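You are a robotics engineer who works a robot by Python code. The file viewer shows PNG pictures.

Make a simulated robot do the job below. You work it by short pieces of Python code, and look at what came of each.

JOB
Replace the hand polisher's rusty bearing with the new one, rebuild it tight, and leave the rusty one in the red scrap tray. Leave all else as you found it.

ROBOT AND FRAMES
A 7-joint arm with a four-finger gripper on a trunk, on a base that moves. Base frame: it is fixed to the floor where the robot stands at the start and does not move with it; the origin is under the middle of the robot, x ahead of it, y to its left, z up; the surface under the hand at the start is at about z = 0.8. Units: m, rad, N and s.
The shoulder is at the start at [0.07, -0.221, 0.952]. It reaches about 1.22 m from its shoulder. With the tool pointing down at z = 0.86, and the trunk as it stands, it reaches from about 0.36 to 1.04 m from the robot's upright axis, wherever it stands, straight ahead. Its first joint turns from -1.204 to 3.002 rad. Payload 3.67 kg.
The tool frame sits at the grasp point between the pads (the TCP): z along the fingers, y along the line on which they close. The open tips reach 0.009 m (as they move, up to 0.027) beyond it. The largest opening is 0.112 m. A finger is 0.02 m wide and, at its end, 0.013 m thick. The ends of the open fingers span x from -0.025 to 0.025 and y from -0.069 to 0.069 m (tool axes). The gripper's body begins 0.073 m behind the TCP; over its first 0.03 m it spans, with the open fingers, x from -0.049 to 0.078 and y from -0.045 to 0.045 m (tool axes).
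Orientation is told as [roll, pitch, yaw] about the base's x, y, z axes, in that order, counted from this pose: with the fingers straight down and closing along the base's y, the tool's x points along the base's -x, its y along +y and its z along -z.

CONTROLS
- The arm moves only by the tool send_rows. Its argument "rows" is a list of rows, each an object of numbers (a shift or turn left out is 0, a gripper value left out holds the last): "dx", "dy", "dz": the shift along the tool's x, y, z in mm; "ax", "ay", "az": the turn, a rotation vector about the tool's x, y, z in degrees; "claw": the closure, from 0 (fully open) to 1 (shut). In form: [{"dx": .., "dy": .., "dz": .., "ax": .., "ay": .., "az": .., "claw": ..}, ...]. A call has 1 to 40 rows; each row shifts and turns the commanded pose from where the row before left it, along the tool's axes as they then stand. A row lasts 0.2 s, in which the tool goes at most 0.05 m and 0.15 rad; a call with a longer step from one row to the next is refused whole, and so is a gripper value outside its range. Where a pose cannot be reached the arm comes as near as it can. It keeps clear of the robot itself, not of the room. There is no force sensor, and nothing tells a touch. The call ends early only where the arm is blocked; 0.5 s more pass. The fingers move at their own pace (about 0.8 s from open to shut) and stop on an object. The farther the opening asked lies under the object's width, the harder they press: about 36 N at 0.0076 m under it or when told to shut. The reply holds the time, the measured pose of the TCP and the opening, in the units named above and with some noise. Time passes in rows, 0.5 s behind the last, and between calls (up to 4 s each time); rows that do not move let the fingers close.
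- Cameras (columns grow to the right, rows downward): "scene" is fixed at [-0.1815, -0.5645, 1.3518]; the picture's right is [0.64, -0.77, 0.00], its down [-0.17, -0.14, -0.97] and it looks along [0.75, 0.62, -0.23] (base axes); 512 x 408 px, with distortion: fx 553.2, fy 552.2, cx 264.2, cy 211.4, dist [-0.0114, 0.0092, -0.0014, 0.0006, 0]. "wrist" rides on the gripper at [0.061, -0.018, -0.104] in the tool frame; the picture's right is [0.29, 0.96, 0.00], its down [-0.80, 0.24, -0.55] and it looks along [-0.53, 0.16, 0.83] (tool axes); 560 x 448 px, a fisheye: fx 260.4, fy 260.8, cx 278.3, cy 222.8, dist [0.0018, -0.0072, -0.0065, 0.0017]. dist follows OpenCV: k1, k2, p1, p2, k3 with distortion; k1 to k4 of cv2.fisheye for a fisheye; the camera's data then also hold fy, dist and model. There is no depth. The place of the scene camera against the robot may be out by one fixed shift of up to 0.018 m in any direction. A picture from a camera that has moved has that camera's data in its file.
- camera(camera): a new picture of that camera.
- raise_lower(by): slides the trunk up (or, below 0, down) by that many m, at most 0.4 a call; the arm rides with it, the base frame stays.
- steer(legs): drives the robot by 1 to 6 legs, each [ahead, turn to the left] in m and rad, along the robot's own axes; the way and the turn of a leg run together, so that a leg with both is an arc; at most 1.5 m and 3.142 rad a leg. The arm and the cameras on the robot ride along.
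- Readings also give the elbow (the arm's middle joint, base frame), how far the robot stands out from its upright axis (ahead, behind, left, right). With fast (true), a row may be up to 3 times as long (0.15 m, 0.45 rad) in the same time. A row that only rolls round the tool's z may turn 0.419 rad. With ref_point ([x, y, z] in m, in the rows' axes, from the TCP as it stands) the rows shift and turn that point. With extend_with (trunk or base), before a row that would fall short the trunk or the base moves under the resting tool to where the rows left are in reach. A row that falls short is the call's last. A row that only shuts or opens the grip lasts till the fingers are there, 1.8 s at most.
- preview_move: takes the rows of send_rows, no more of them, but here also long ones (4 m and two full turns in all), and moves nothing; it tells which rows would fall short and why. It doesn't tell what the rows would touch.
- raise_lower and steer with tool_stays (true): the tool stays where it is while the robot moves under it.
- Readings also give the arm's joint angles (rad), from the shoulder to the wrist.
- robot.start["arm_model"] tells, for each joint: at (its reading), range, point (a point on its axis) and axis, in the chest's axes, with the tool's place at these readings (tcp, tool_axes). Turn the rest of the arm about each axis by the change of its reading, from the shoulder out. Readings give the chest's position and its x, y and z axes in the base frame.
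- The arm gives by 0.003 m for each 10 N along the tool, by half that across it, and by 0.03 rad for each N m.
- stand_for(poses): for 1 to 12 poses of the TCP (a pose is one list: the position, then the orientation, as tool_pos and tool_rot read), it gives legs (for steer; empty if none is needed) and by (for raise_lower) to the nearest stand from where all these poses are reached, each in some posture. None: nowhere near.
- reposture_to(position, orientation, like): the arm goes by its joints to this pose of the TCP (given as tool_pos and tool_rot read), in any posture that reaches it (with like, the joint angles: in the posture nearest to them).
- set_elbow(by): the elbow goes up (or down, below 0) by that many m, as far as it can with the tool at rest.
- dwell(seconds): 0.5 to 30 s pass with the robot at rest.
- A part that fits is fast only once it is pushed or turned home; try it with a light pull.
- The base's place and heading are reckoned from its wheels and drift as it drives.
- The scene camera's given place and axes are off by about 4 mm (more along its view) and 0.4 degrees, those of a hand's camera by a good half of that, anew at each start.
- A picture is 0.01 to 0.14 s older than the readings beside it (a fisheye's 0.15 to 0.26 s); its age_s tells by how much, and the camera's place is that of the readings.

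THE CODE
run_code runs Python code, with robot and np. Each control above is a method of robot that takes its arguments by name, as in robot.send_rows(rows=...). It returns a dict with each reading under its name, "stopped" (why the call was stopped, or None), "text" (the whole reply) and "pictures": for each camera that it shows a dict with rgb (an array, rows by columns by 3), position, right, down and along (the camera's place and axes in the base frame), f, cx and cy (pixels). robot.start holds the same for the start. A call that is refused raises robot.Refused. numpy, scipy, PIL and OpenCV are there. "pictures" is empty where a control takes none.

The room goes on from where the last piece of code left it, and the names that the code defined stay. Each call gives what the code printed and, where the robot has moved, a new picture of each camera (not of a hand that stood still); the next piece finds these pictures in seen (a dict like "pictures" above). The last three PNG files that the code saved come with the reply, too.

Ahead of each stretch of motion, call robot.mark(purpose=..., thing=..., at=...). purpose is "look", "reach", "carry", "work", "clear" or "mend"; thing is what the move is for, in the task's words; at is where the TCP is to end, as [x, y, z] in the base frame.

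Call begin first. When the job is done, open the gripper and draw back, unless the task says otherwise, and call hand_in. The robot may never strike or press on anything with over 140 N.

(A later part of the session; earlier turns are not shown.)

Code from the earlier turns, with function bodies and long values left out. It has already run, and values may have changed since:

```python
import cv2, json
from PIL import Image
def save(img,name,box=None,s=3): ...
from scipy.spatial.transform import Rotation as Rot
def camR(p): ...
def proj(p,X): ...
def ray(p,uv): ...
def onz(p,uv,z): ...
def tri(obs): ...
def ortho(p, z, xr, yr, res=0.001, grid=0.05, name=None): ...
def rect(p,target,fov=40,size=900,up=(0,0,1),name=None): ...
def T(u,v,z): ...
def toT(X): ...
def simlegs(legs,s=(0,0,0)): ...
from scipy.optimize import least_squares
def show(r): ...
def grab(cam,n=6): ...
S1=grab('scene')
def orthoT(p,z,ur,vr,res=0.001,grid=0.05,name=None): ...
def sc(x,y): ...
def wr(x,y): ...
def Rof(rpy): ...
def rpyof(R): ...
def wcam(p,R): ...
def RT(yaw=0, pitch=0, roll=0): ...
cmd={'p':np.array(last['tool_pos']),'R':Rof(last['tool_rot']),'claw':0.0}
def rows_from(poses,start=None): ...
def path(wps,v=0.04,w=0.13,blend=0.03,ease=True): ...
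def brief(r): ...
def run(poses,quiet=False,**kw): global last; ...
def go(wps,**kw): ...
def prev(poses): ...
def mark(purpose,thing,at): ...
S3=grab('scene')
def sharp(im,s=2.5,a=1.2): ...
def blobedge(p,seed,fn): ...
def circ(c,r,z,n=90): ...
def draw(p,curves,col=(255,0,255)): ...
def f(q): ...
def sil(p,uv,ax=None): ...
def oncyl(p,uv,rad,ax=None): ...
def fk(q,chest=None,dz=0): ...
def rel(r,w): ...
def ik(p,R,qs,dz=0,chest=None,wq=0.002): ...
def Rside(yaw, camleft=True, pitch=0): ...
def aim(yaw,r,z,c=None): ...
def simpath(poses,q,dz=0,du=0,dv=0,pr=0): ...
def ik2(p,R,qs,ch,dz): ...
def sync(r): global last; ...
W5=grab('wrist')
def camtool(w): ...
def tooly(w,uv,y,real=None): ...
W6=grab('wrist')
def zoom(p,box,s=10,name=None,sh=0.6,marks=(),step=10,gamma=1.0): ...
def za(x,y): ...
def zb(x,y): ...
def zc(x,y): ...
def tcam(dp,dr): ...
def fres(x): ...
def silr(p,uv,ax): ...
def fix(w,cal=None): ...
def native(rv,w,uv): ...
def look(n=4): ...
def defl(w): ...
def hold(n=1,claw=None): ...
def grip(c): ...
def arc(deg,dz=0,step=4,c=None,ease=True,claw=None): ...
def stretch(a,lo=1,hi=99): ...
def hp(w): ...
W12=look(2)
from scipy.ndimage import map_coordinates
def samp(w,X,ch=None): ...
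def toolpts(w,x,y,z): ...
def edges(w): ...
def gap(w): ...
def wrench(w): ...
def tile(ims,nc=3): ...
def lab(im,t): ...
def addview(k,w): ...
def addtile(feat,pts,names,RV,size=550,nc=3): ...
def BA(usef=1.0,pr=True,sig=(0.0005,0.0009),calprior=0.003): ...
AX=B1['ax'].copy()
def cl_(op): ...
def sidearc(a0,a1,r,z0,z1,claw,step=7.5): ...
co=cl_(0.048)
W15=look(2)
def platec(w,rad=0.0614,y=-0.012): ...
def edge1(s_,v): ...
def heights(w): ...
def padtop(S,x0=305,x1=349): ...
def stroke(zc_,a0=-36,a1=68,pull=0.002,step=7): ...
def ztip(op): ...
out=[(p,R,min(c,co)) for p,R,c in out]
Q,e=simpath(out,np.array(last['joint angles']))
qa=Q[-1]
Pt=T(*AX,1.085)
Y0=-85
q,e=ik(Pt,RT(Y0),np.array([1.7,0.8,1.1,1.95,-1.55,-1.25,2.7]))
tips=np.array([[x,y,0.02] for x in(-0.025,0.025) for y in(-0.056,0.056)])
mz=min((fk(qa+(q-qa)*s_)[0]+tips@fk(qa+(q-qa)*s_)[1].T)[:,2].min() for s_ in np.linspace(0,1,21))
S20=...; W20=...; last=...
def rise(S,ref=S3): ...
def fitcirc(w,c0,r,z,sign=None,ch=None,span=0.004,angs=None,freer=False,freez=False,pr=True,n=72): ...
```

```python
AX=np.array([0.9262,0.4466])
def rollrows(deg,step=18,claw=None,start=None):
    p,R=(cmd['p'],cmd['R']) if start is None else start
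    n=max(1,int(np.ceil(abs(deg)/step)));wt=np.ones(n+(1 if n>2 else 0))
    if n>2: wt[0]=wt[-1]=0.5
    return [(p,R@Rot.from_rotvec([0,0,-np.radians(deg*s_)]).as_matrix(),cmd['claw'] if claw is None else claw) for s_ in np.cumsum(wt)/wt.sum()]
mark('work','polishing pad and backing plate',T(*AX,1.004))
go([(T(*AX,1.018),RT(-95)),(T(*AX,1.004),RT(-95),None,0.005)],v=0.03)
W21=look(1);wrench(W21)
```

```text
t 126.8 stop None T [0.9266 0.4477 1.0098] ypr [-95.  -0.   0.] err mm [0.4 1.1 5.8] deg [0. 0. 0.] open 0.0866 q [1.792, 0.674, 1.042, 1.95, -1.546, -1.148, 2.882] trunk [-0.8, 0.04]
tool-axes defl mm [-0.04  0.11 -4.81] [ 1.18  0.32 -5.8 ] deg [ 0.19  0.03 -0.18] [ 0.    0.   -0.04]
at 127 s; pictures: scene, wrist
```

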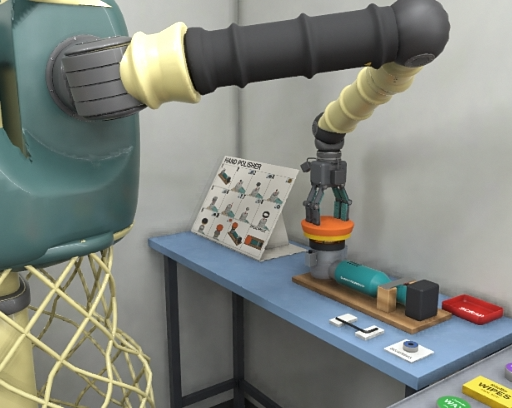

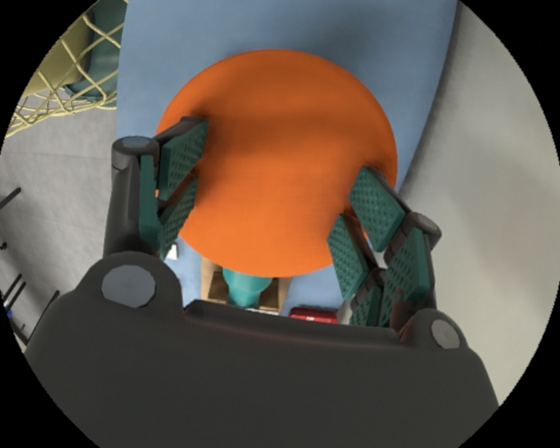

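```python
def fingers(w,op,zt=None):
    zt=ztip(op)-0.0005 if zt is None else zt
    return [proj(w,w['tp']+w['tR']@np.array([x,sd*(op/2+0.0007),zt])) for sd in(-1,1) for x in(0.025,0.0054,-0.0054,-0.025)]
a=zoom(W20,(90,100,460,330),4,marks=fingers(W20,0.0852),step=20);b=zoom(W21,(90,100,460,330),4,marks=fingers(W21,0.0866),step=20)
Image.fromarray(np.vstack([a,b])).save('a.png')
S21=grab('scene',2);Image.fromarray(np.hstack([zoom(S20,(290,130,370,265),8),zoom(S21,(290,130,370,265),8)])).save('b.png')
```

```text
at 127 s; pictures: a.png, b.png
```

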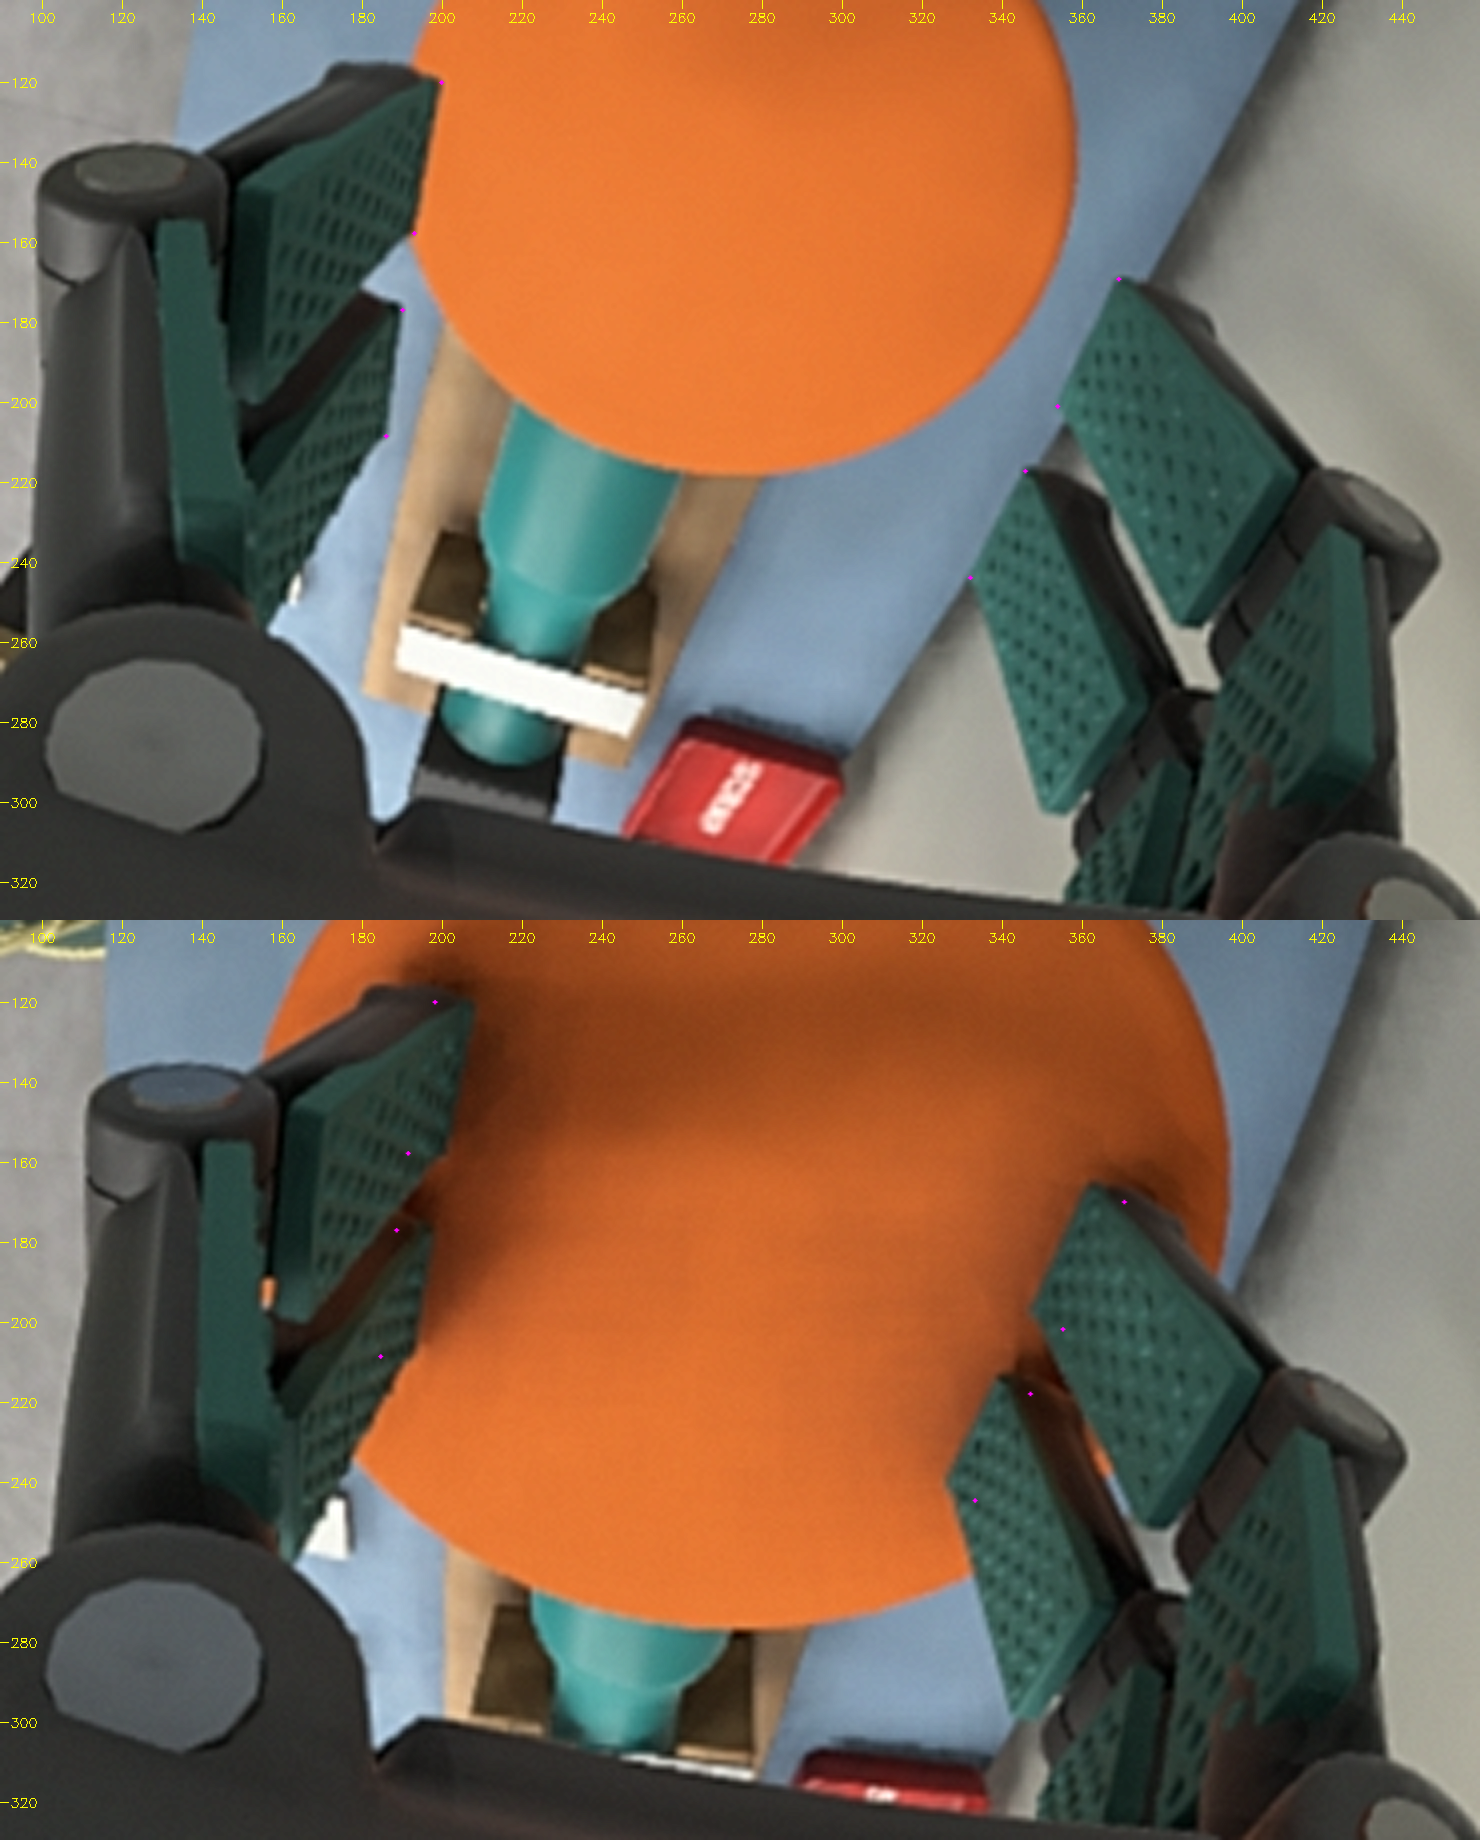

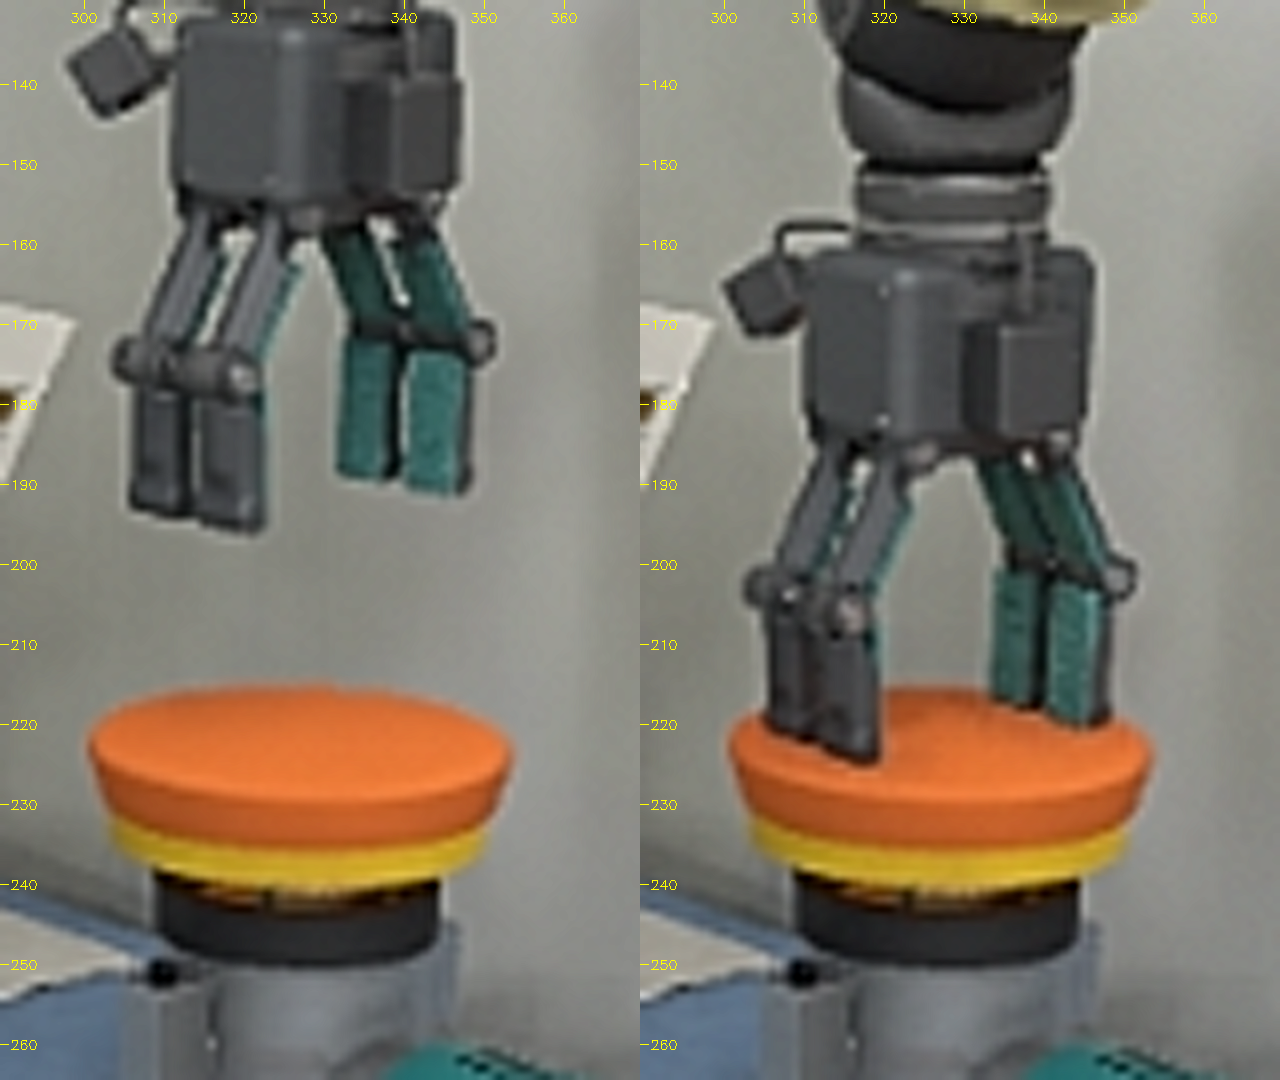

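```python
print(cmd['claw'],W21['age_s'])
run(rollrows(330,step=16))
W22=look(1);wrench(W22);S22=grab('scene',3);print(rise(S21),rise(S22))
zoom(W22,(90,100,460,330),4,'a.png',marks=fingers(W22,last['opening']),step=20);
```

```text
0.24174843889384479 0.226
t 131.6 stop None T [0.9256 0.4472 1.0104] ypr [-125.3    0.1    0.1] err mm [-0.6  0.6  6.4] deg [-0.2 -0.  -0.3] open 0.0866 q [1.772, 0.682, 1.066, 1.95, -1.562, -1.166, -2.868] trunk [-0.8, 0.04]
tool-axes defl mm [ 0.39 -0.08 -6.32] [ 0.15 -0.81 -6.4 ] deg [ 0.01 -0.02  0.25] [-0.11 -0.11  0.33]
[0.93 1.28 0.79] [2.67 2.6  1.57]
at 132 s; pictures: scene, wrist, a.png
```

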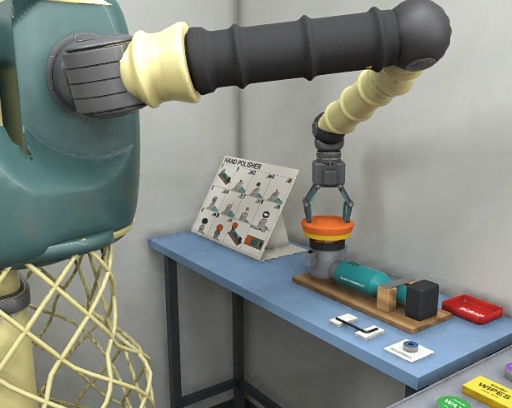

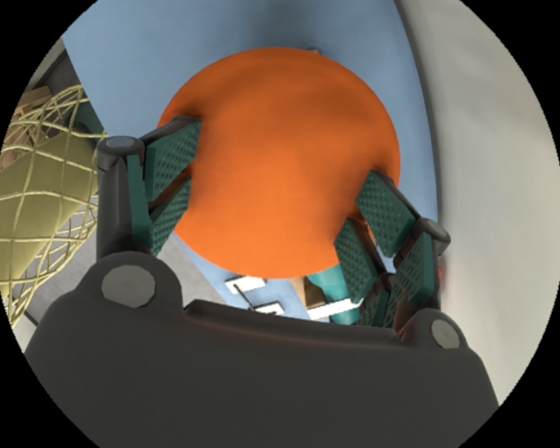

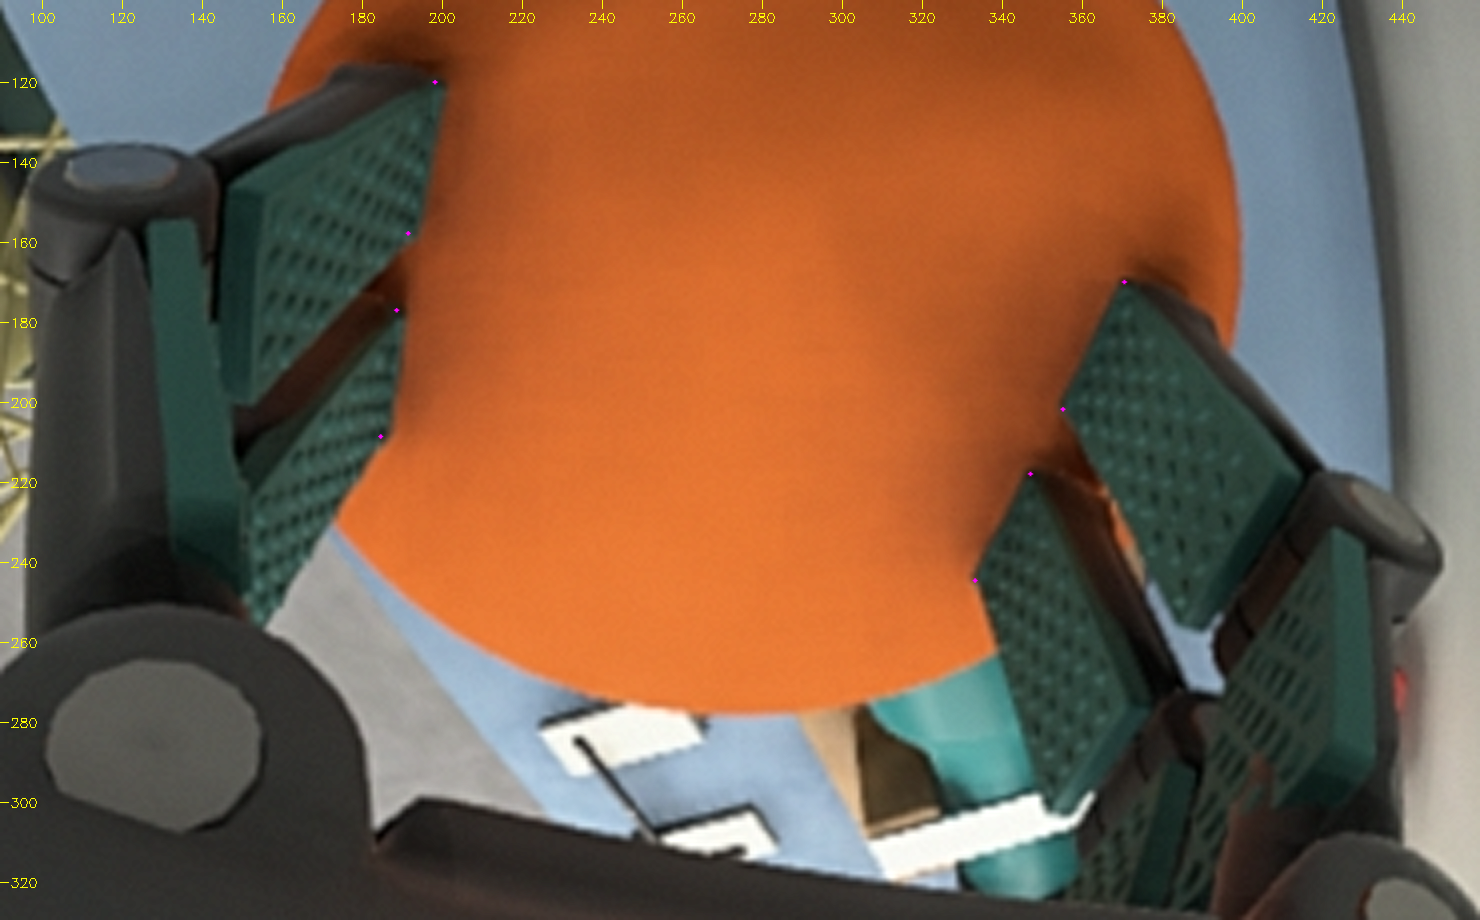

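```python
def spin(zc_,deg=330,press=0.004,lift=0.006):
    """zc_: TCP height at which the tips just touch"""
    p,R,c=cmd['p'],cmd['R'],cmd['claw']
    up=T(*AX,zc_+lift);dn=T(*AX,zc_-press)
    P=[(up,R,c)];P+=rollrows(-deg,step=23,start=(up,R));R2=P[-1][1]
    P+=[((up+dn)/2-[0,0,0.001],R2,c),(dn,R2,c)];P+=rollrows(deg,step=18,start=(dn,R2))
    run(P)
    S=grab('scene',3);print('rise',rise(S));return S
mark('work','polishing pad and backing plate',T(*AX,1.0065))
S23=spin(1.0105)
```

```text
t 139.8 stop None T [0.9253 0.4466 1.0117] ypr [-125.3    0.2    0.1] err mm [-0.9 -0.   5.2] deg [-0.2  0.  -0.3] open 0.0861 q [1.794, 0.675, 1.047, 1.953, -1.548, -1.155, -2.868] trunk [-0.8, 0.04]
rise [3.92 3.9  2.65]
at 140 s; pictures: scene, wrist
```

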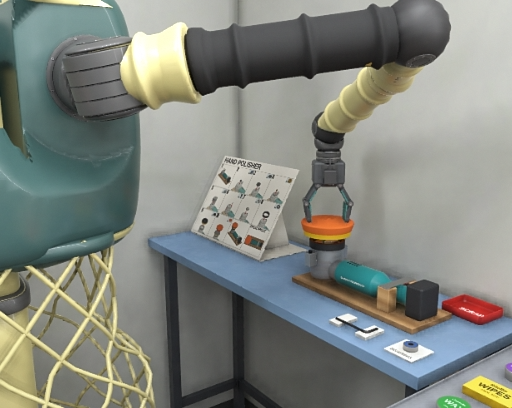

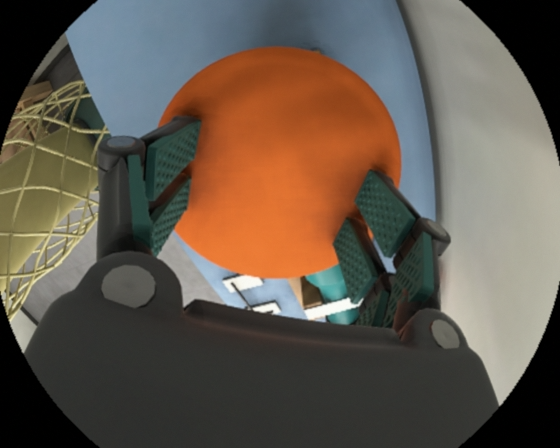

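```python
def rise(S,ref=S3):
    def e(S,k):
        im=S['rgb'].astype(float)
        f,y,xs=[((im[...,0]-im[...,2])/im.sum(2),216.6,slice(318,337)),(im[...,1]/im[...,0],235.6,slice(318,337))][k]
        pr=f[:,xs].mean(1)
        for it in range(4):
            ys=np.linspace(y-3,y+3,61);v=map_coordinates(pr,[ys],order=3);a,b=v[:5].mean(),v[-5:].mean();y=y+3-((v-a)/(b-a)).mean()*6
        return y
    return np.round([2.75*(e(ref,k)-e(S,k)) for k in range(2)],2)
for S in(S1,S20,S21,S22,S23): print(rise(S))
mark('work','polishing pad and backing plate',T(*AX,1.008))
S24=spin(1.0118,press=0.0035)
```

```text
[-0.09  0.05]
[1.52 1.54]
[0.75 1.56]
[2.34 3.02]
[3.71 4.35]
t 148.0 stop None T [0.927  0.4479 1.0132] ypr [-125.4    0.1    0. ] err mm [0.8 1.3 4.9] deg [-0.1  0.1 -0.4] open 0.0861 q [1.796, 0.674, 1.038, 1.95, -1.546, -1.147, -2.868] trunk [-0.8, 0.04]
rise [5.01 5.7 ]
at 148 s; pictures: scene, wrist
```

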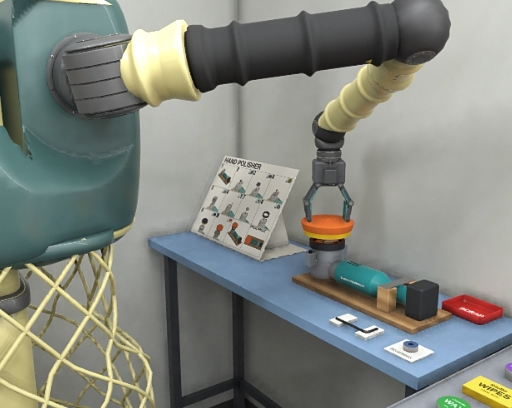

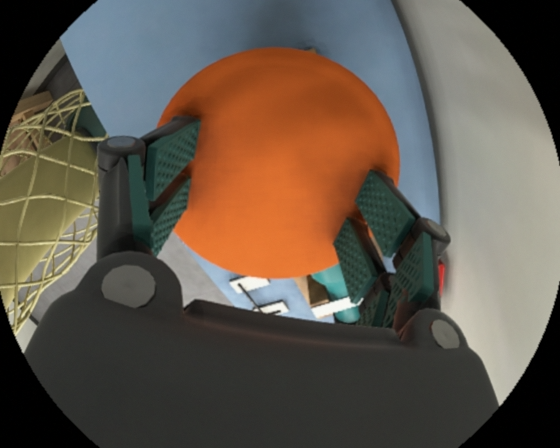

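```python
h=rise(S24)[1];nst=3
for i in range(3):
    mark('work','polishing pad and backing plate',T(*AX,1.0075+h/1000-0.0035))
    S=spin(1.0075+h/1000,press=0.003);nst+=1;h2=rise(S)[1];d=h2-h;h=h2
    if d<1.1: break
print(nst,h)
```

```text
t 156.1 stop None T [0.926  0.4466 1.0139] ypr [-125.2   -0.    -0.1] err mm [-0.2 -0.   3.7] deg [ 0.   0.  -0.2] open 0.0858 q [1.815, 0.668, 1.025, 1.953, -1.531, -1.14, -2.873] trunk [-0.8, 0.04]
rise [5.49 6.21]
4 6.21
at 156 s; pictures: scene, wrist
```

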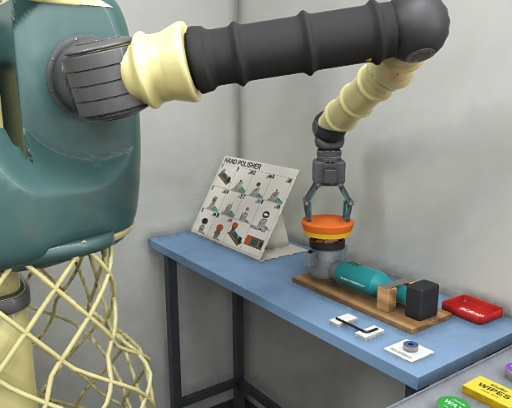

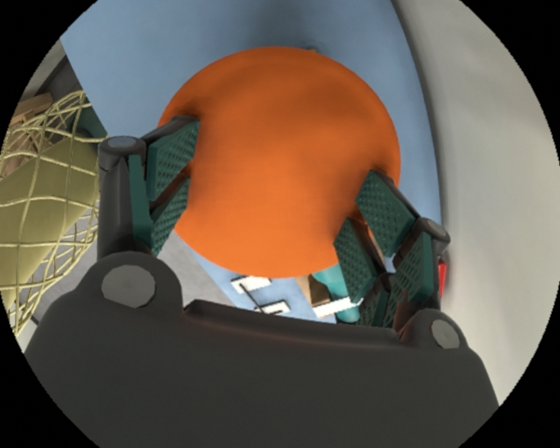

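```python
def handpts(op):
    zt=ztip(op)
    return np.array([[x,y,z] for x in(-0.025,0.025) for y in(-op/2-0.013,-op/2,op/2,op/2+0.013) for z in(zt,zt-0.025)]+[[x,y,zt-0.05] for x in(-0.027,0.027) for y in(-op/2-0.022,op/2+0.022)]+[[x,y,z] for x in(-0.049,0.085) for y in(-0.045,0.045) for z in(-0.073,-0.14)])
def clear(p,R,op,top=0.996,rad=0.07):
    X=toT(p+handpts(op)@R.T);dr=np.hypot(X[:,0]-AX[0],X[:,1]-AX[1])-rad;dz=X[:,2]-top
    return np.where((dr>0)&(dz>0),np.hypot(dr,dz),np.maximum(dr,dz)).min()
def jpath(qa,qb,op,**k):
    return [round(float(clear(*fk(qa+(qb-qa)*s_)[:2],op,**k)),3) for s_ in np.linspace(0,1,21)]
for up,rr,ze,ya in[((0.91,0.44,1.07),0.15,0.99,0),((0.88,0.43,1.09),0.16,0.99,0),((0.85,0.42,1.08),0.15,0.99,10),((0.82,0.40,1.08),0.15,0.985,10)]:
    P1=T(*up);qa,e=ik(P1,cmd['R'],np.array(last['joint angles']))
    P2=aim(ya,rr,ze);qb,e2=ik(P2,Rside(ya),np.array([0.85,0.86,1.28,2.33,-0.95,1.6,0.18]))
    print(up,np.round(qb,2),round(e+e2,4),jpath(qa,qb,0.052))
```

```text
(0.91, 0.44, 1.07) [ 0.83  0.85  1.3   2.38 -0.94  1.68  0.15] 0.0 [0.048, 0.018, -0.005, 0.014, 0.025, 0.036, 0.024, 0.03, 0.025, 0.051, 0.032, 0.04, 0.065, 0.092, 0.095, 0.076, 0.056, 0.034, 0.021, 0.031, 0.057]
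(0.88, 0.43, 1.09) [ 0.81  0.85  1.29  2.4  -0.96  1.7   0.15] 0.0 [0.068, 0.038, 0.017, 0.028, 0.043, 0.053, 0.04, 0.047, 0.045, 0.067, 0.049, 0.054, 0.077, 0.102, 0.103, 0.086, 0.067, 0.043, 0.03, 0.041, 0.066]
(0.85, 0.42, 1.08) [ 0.89  1.    1.23  2.4  -1.    1.44  0.27] 0.0 [0.058, 0.035, 0.015, 0.028, 0.042, 0.048, 0.03, 0.037, 0.058, 0.052, 0.046, 0.055, 0.071, 0.087, 0.081, 0.066, 0.05, 0.027, 0.02, 0.033, 0.057]
(0.82, 0.4, 1.08) [ 0.88  1.    1.23  2.39 -1.    1.44  0.27] 0.0 [0.059, 0.037, 0.029, 0.045, 0.059, 0.053, 0.042, 0.052, 0.072, 0.06, 0.056, 0.064, 0.078, 0.091, 0.084, 0.07, 0.051, 0.028, 0.022, 0.033, 0.057]
at 156 s; pictures: none, as the robot has not moved
```

```python
P1=T(0.83,0.42,1.11);R1=cmd['R']@Rot.from_rotvec([0,0,np.radians(35)]).as_matrix()
qa,e=ik(P1,R1,np.array(last['joint angles']))
YG=-8;P2=aim(YG,0.17,0.995);qb,e2=ik(P2,Rside(YG),np.array([0.8,0.76,1.33,2.35,-0.95,1.75,0.12]))
cl=jpath(qa,qb,0.052);print(np.round(qb,2),e,e2,cl)
if min(cl)>0.032:
    mark('reach','backing plate',aim(YG,0.075,0.976))
    go([(T(*AX,1.035),cmd['R'],cmd['claw'],0.015),(P1,R1,cl_(0.050))],v=0.04,blend=0.015)
    S25=grab('scene',3);print(rise(S25))
    r=robot.reposture_to(position=[*map(float,P2)],orientation=[*map(float,rpyof(Rside(YG)))],like=[*map(float,qb)])
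    last=r;cmd['p'],cmd['R']=P2,Rside(YG);brief(r)
    go([(aim(YG,0.115,0.9765),Rside(YG))],v=0.025)
    W25=look(2);rect(W25,T(*AX,0.96),60,1000,name='a.png')
```

```text
[ 0.76  0.73  1.35  2.38 -0.96  1.89  0.05] 2.048844066161146e-05 4.538420224719459e-06 [0.088, 0.061, 0.05, 0.072, 0.078, 0.07, 0.083, 0.091, 0.102, 0.091, 0.092, 0.105, 0.124, 0.146, 0.145, 0.119, 0.095, 0.07, 0.047, 0.051, 0.076]
t 158.0 stop None T [0.8313 0.4209 1.1091] ypr [-159.9   -0.2    0.2] err mm [ 1.3  0.9 -0.9] deg [-0.1 -0.2  0.1] open 0.05 q [1.991, 0.81, 1.035, 2.218, -1.473, -1.225, -2.175] trunk [-0.8, 0.04]
[5.82 6.19]
t 163.9 stop None T [0.7579 0.4714 0.9946] ypr [-97.8   0.2  90. ] err mm [ 0.1  1.2 -0.4] deg [-0.2  0.   0.2] open 0.05 q [0.792, 0.726, 1.307, 2.375, -0.946, 1.904, 0.061] trunk [-0.8, 0.04]
t 165.2 stop None T [0.8141 0.464  0.9751] ypr [-98.1   0.2  90. ] err mm [ 1.8  1.4 -1.4] deg [-0.2  0.  -0.1] open 0.05 q [0.775, 0.745, 1.405, 2.278, -0.887, 1.778, 0.11] trunk [-0.8, 0.04]
at 165 s; pictures: scene, wrist, a.png
```

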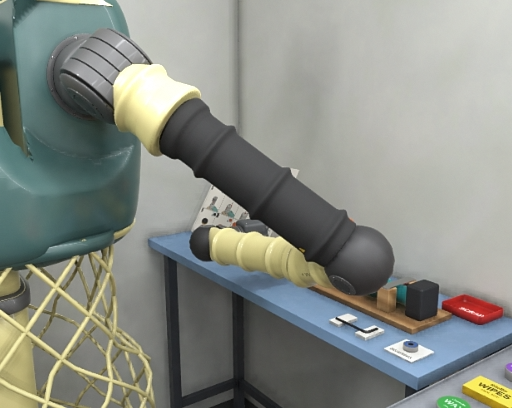

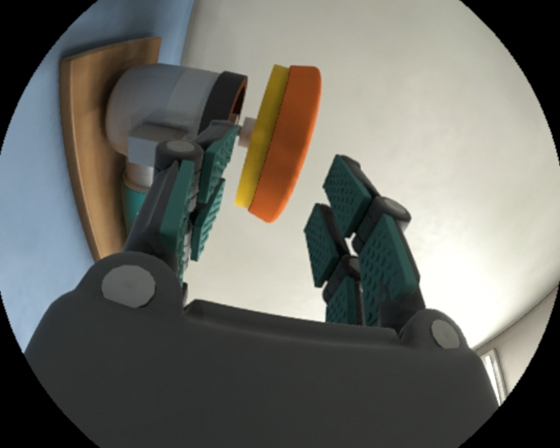

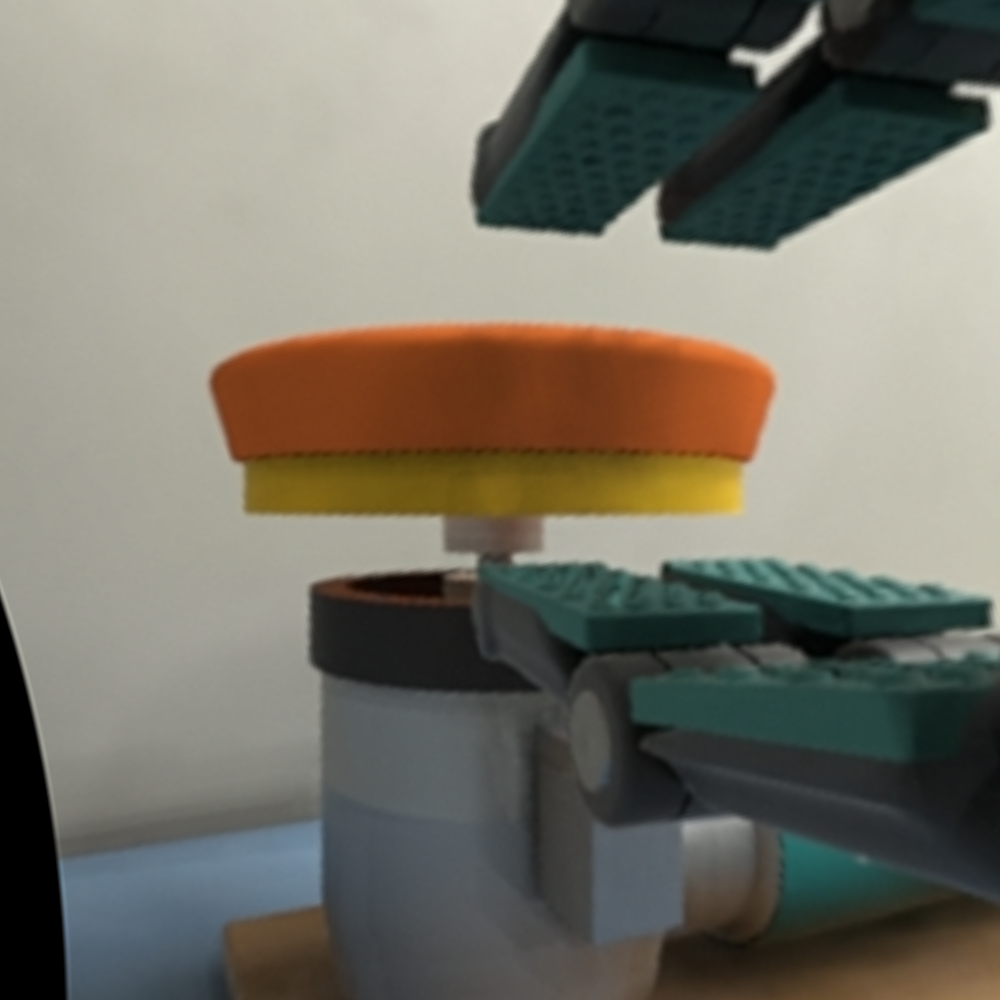

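```python
mark('reach','backing plate',aim(YG,0.075,0.9765))
P=path([(aim(YG,0.075,0.9765),Rside(YG))],v=0.015);run(P+[(P[-1][0],P[-1][1],cmd['claw'])]+[(P[-1][0],P[-1][1],1.0)]*4)
W26=look(1);wrench(W26);print(platec(W26))
mark('carry','backing plate with pad',aim(0,0.075,1.01))
run(sidearc(YG,0,0.075,0.9765,0.9795,1.0,step=3)+[(aim(0,0.075,0.9795),Rside(0),1.0)])
W27=look(1);wrench(W27);print(platec(W27))
Image.fromarray(np.hstack([rect(W26,T(*AX,0.96),50,800)['rgb'],rect(W27,T(*AX,0.96),50,800)['rgb']])).save('a.png')
```

```text
t 171.9 stop None T [0.8525 0.4578 0.9783] ypr [-98.2   0.1  90. ] err mm [0.6 0.7 1.8] deg [-0.1 -0.  -0.2] open 0.0352 q [0.805, 0.756, 1.442, 2.232, -0.831, 1.717, 0.134] trunk [-0.8, 0.04]
tool-axes defl mm [0.52 1.39 1.11] [0.8  1.8  0.51] deg [ 0.15 -0.03 -0.25] [-0.01 -0.17 -0.06]
[-0.0001  0.0747]
t 174.2 stop None T [0.8512 0.447  0.9791] ypr [-90.   -0.1  89.7] err mm [-0.   0.4 -0.4] deg [ 0.1  0.3 -0. ] open 0.0352 q [0.843, 0.846, 1.396, 2.265, -0.846, 1.553, 0.199] trunk [-0.8, 0.04]
tool-axes defl mm [-0.04 -0.29  1.12] [ 0.39 -0.4  -0.03] deg [0.41 0.07 0.14] [ 0.27 -0.04  0.11]
[-0.0002  0.0747]
at 175 s; pictures: scene, wrist, a.png
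```

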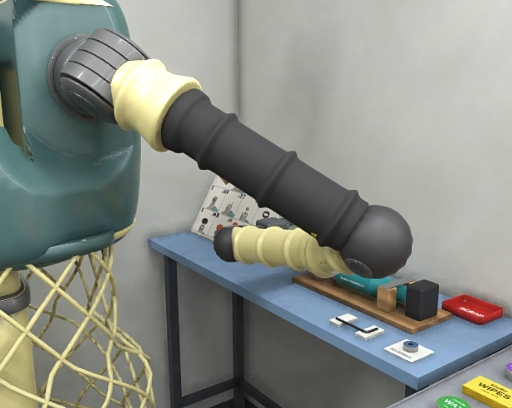

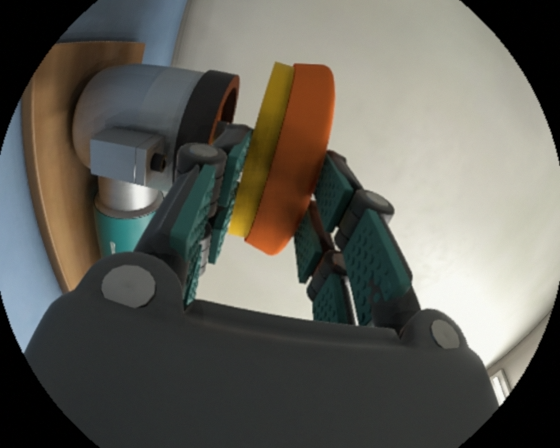

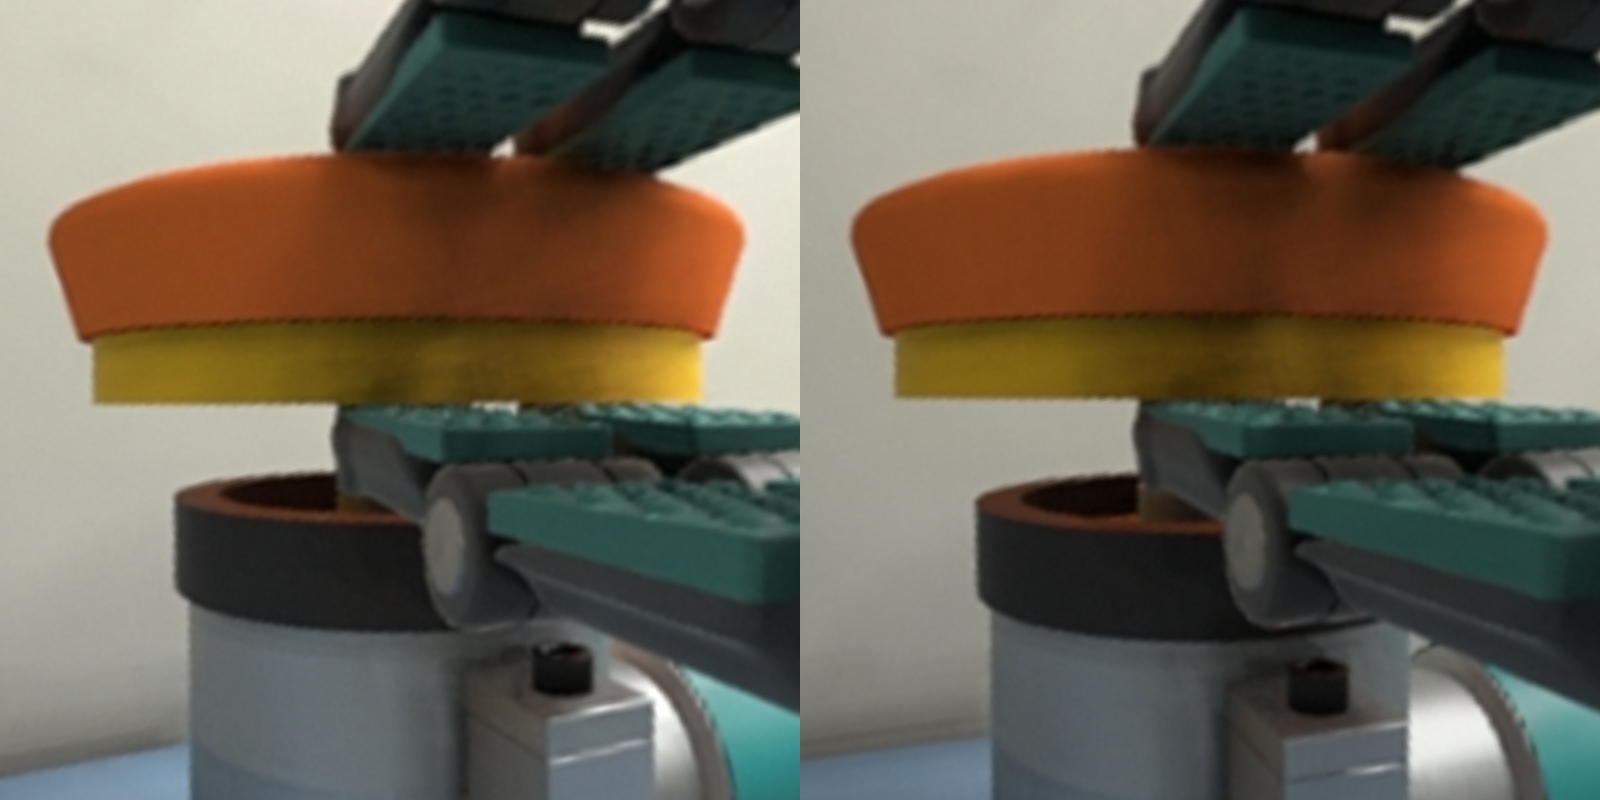

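```python
go([(aim(0,0.075,0.990),Rside(0),None,0.006),(aim(0,0.075,1.012),Rside(0),None,0.012)])
W28=look(2);wrench(W28);print(platec(W28))
rect(W28,T(*AX,0.96),55,1100,name='a.png');
```

```text
t 178.4 stop None T [0.8512 0.4483 1.0127] ypr [-89.9   0.1  89.8] err mm [0.  1.7 0.7] deg [-0.1  0.2  0.1] open 0.0352 q [0.867, 0.86, 1.422, 2.321, -0.808, 1.562, 0.15] trunk [-0.8, 0.04]
tool-axes defl mm [0.57 1.73 1.  ] [1.75 0.7  0.03] deg [ 0.18  0.1  -0.1 ] [ 0.22  0.14 -0.06]
[-0.0002  0.0747]
at 180 s; pictures: scene, wrist, a.png
```

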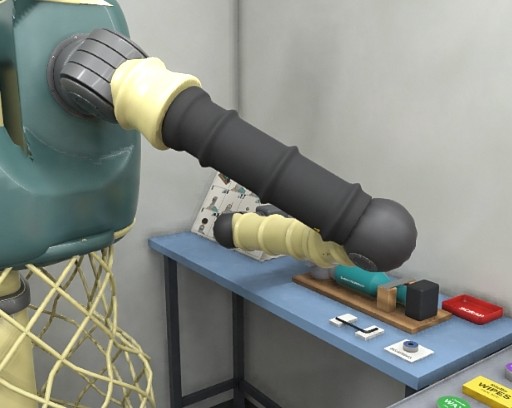

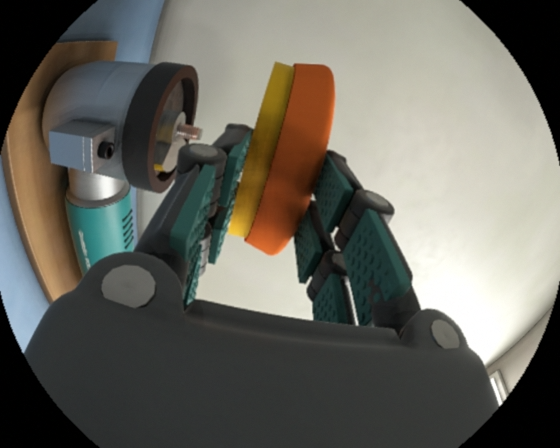

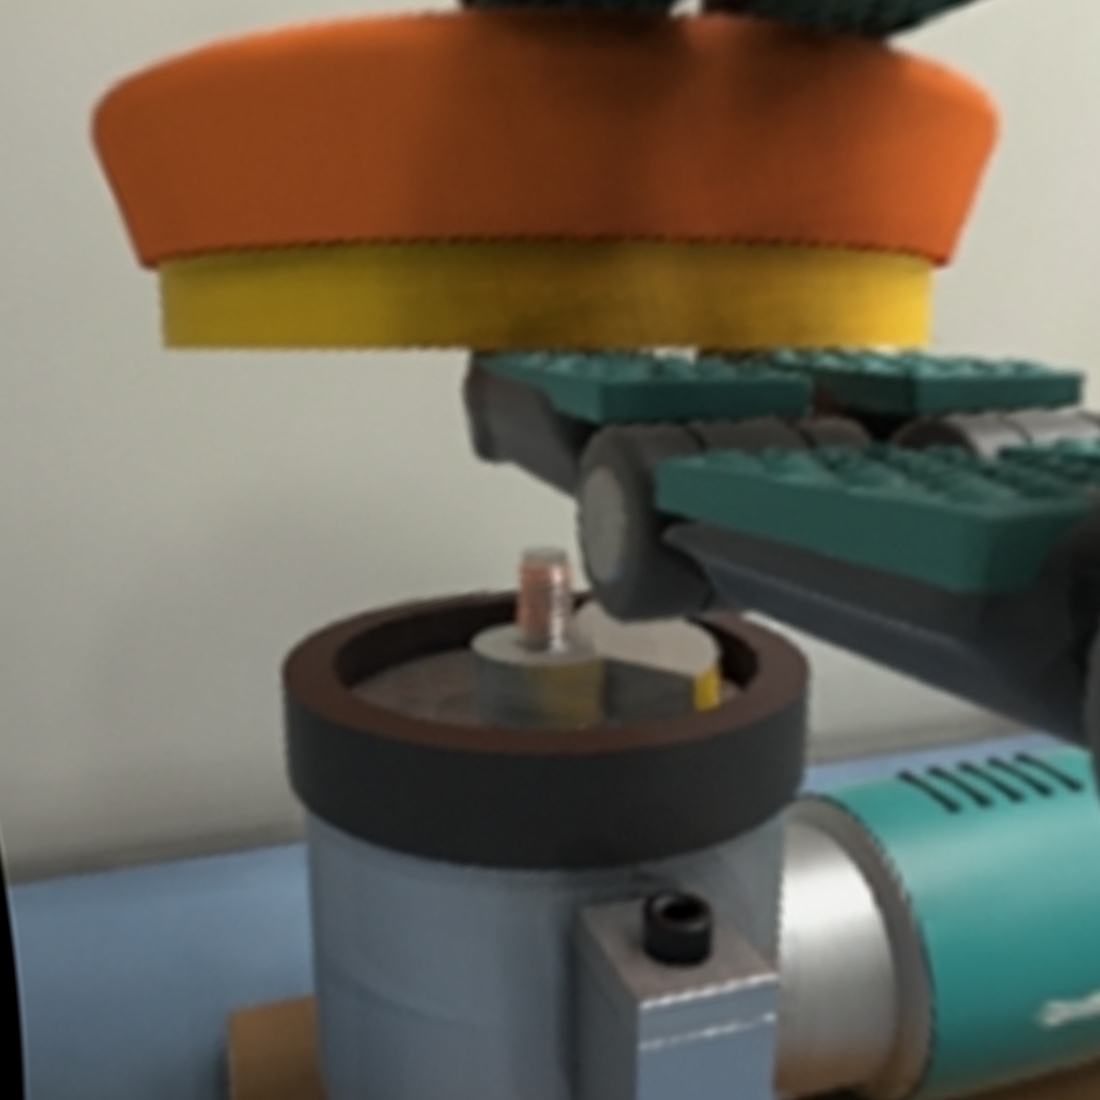

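```python
ims=[lab(orthoT(fix(w),0.823,(0.66,1.0),(0.2,0.62),0.0008,0.05),k) for k,w in[('W5',W5),('W15',W15),('W20',W20),('W22',W22),('W25',W25),('W28',W28)]]
Image.fromarray(tile(ims)).save('a.png')
RV={};ims=[];views={'W5':fix(W5),'W15':fix(W15),'W25':W25,'W28':W28,'W6':fix(W6),'W12':fix(W12)};names=list(views);LG=T(0.856,0.505,0.83)
for k,w in views.items():
    d=np.linalg.norm(LG-w['position']);RV[k]=rect(w,LG,np.degrees(2*np.arctan(0.03/d)),550)
    ims.append(lab((255*(sharp(RV[k]['rgb'],5,0.8)/255.)**0.7).astype(np.uint8),k))
Image.fromarray(tile(ims)).save('b.png')
```

```text
at 180 s; pictures: a.png, b.png
```

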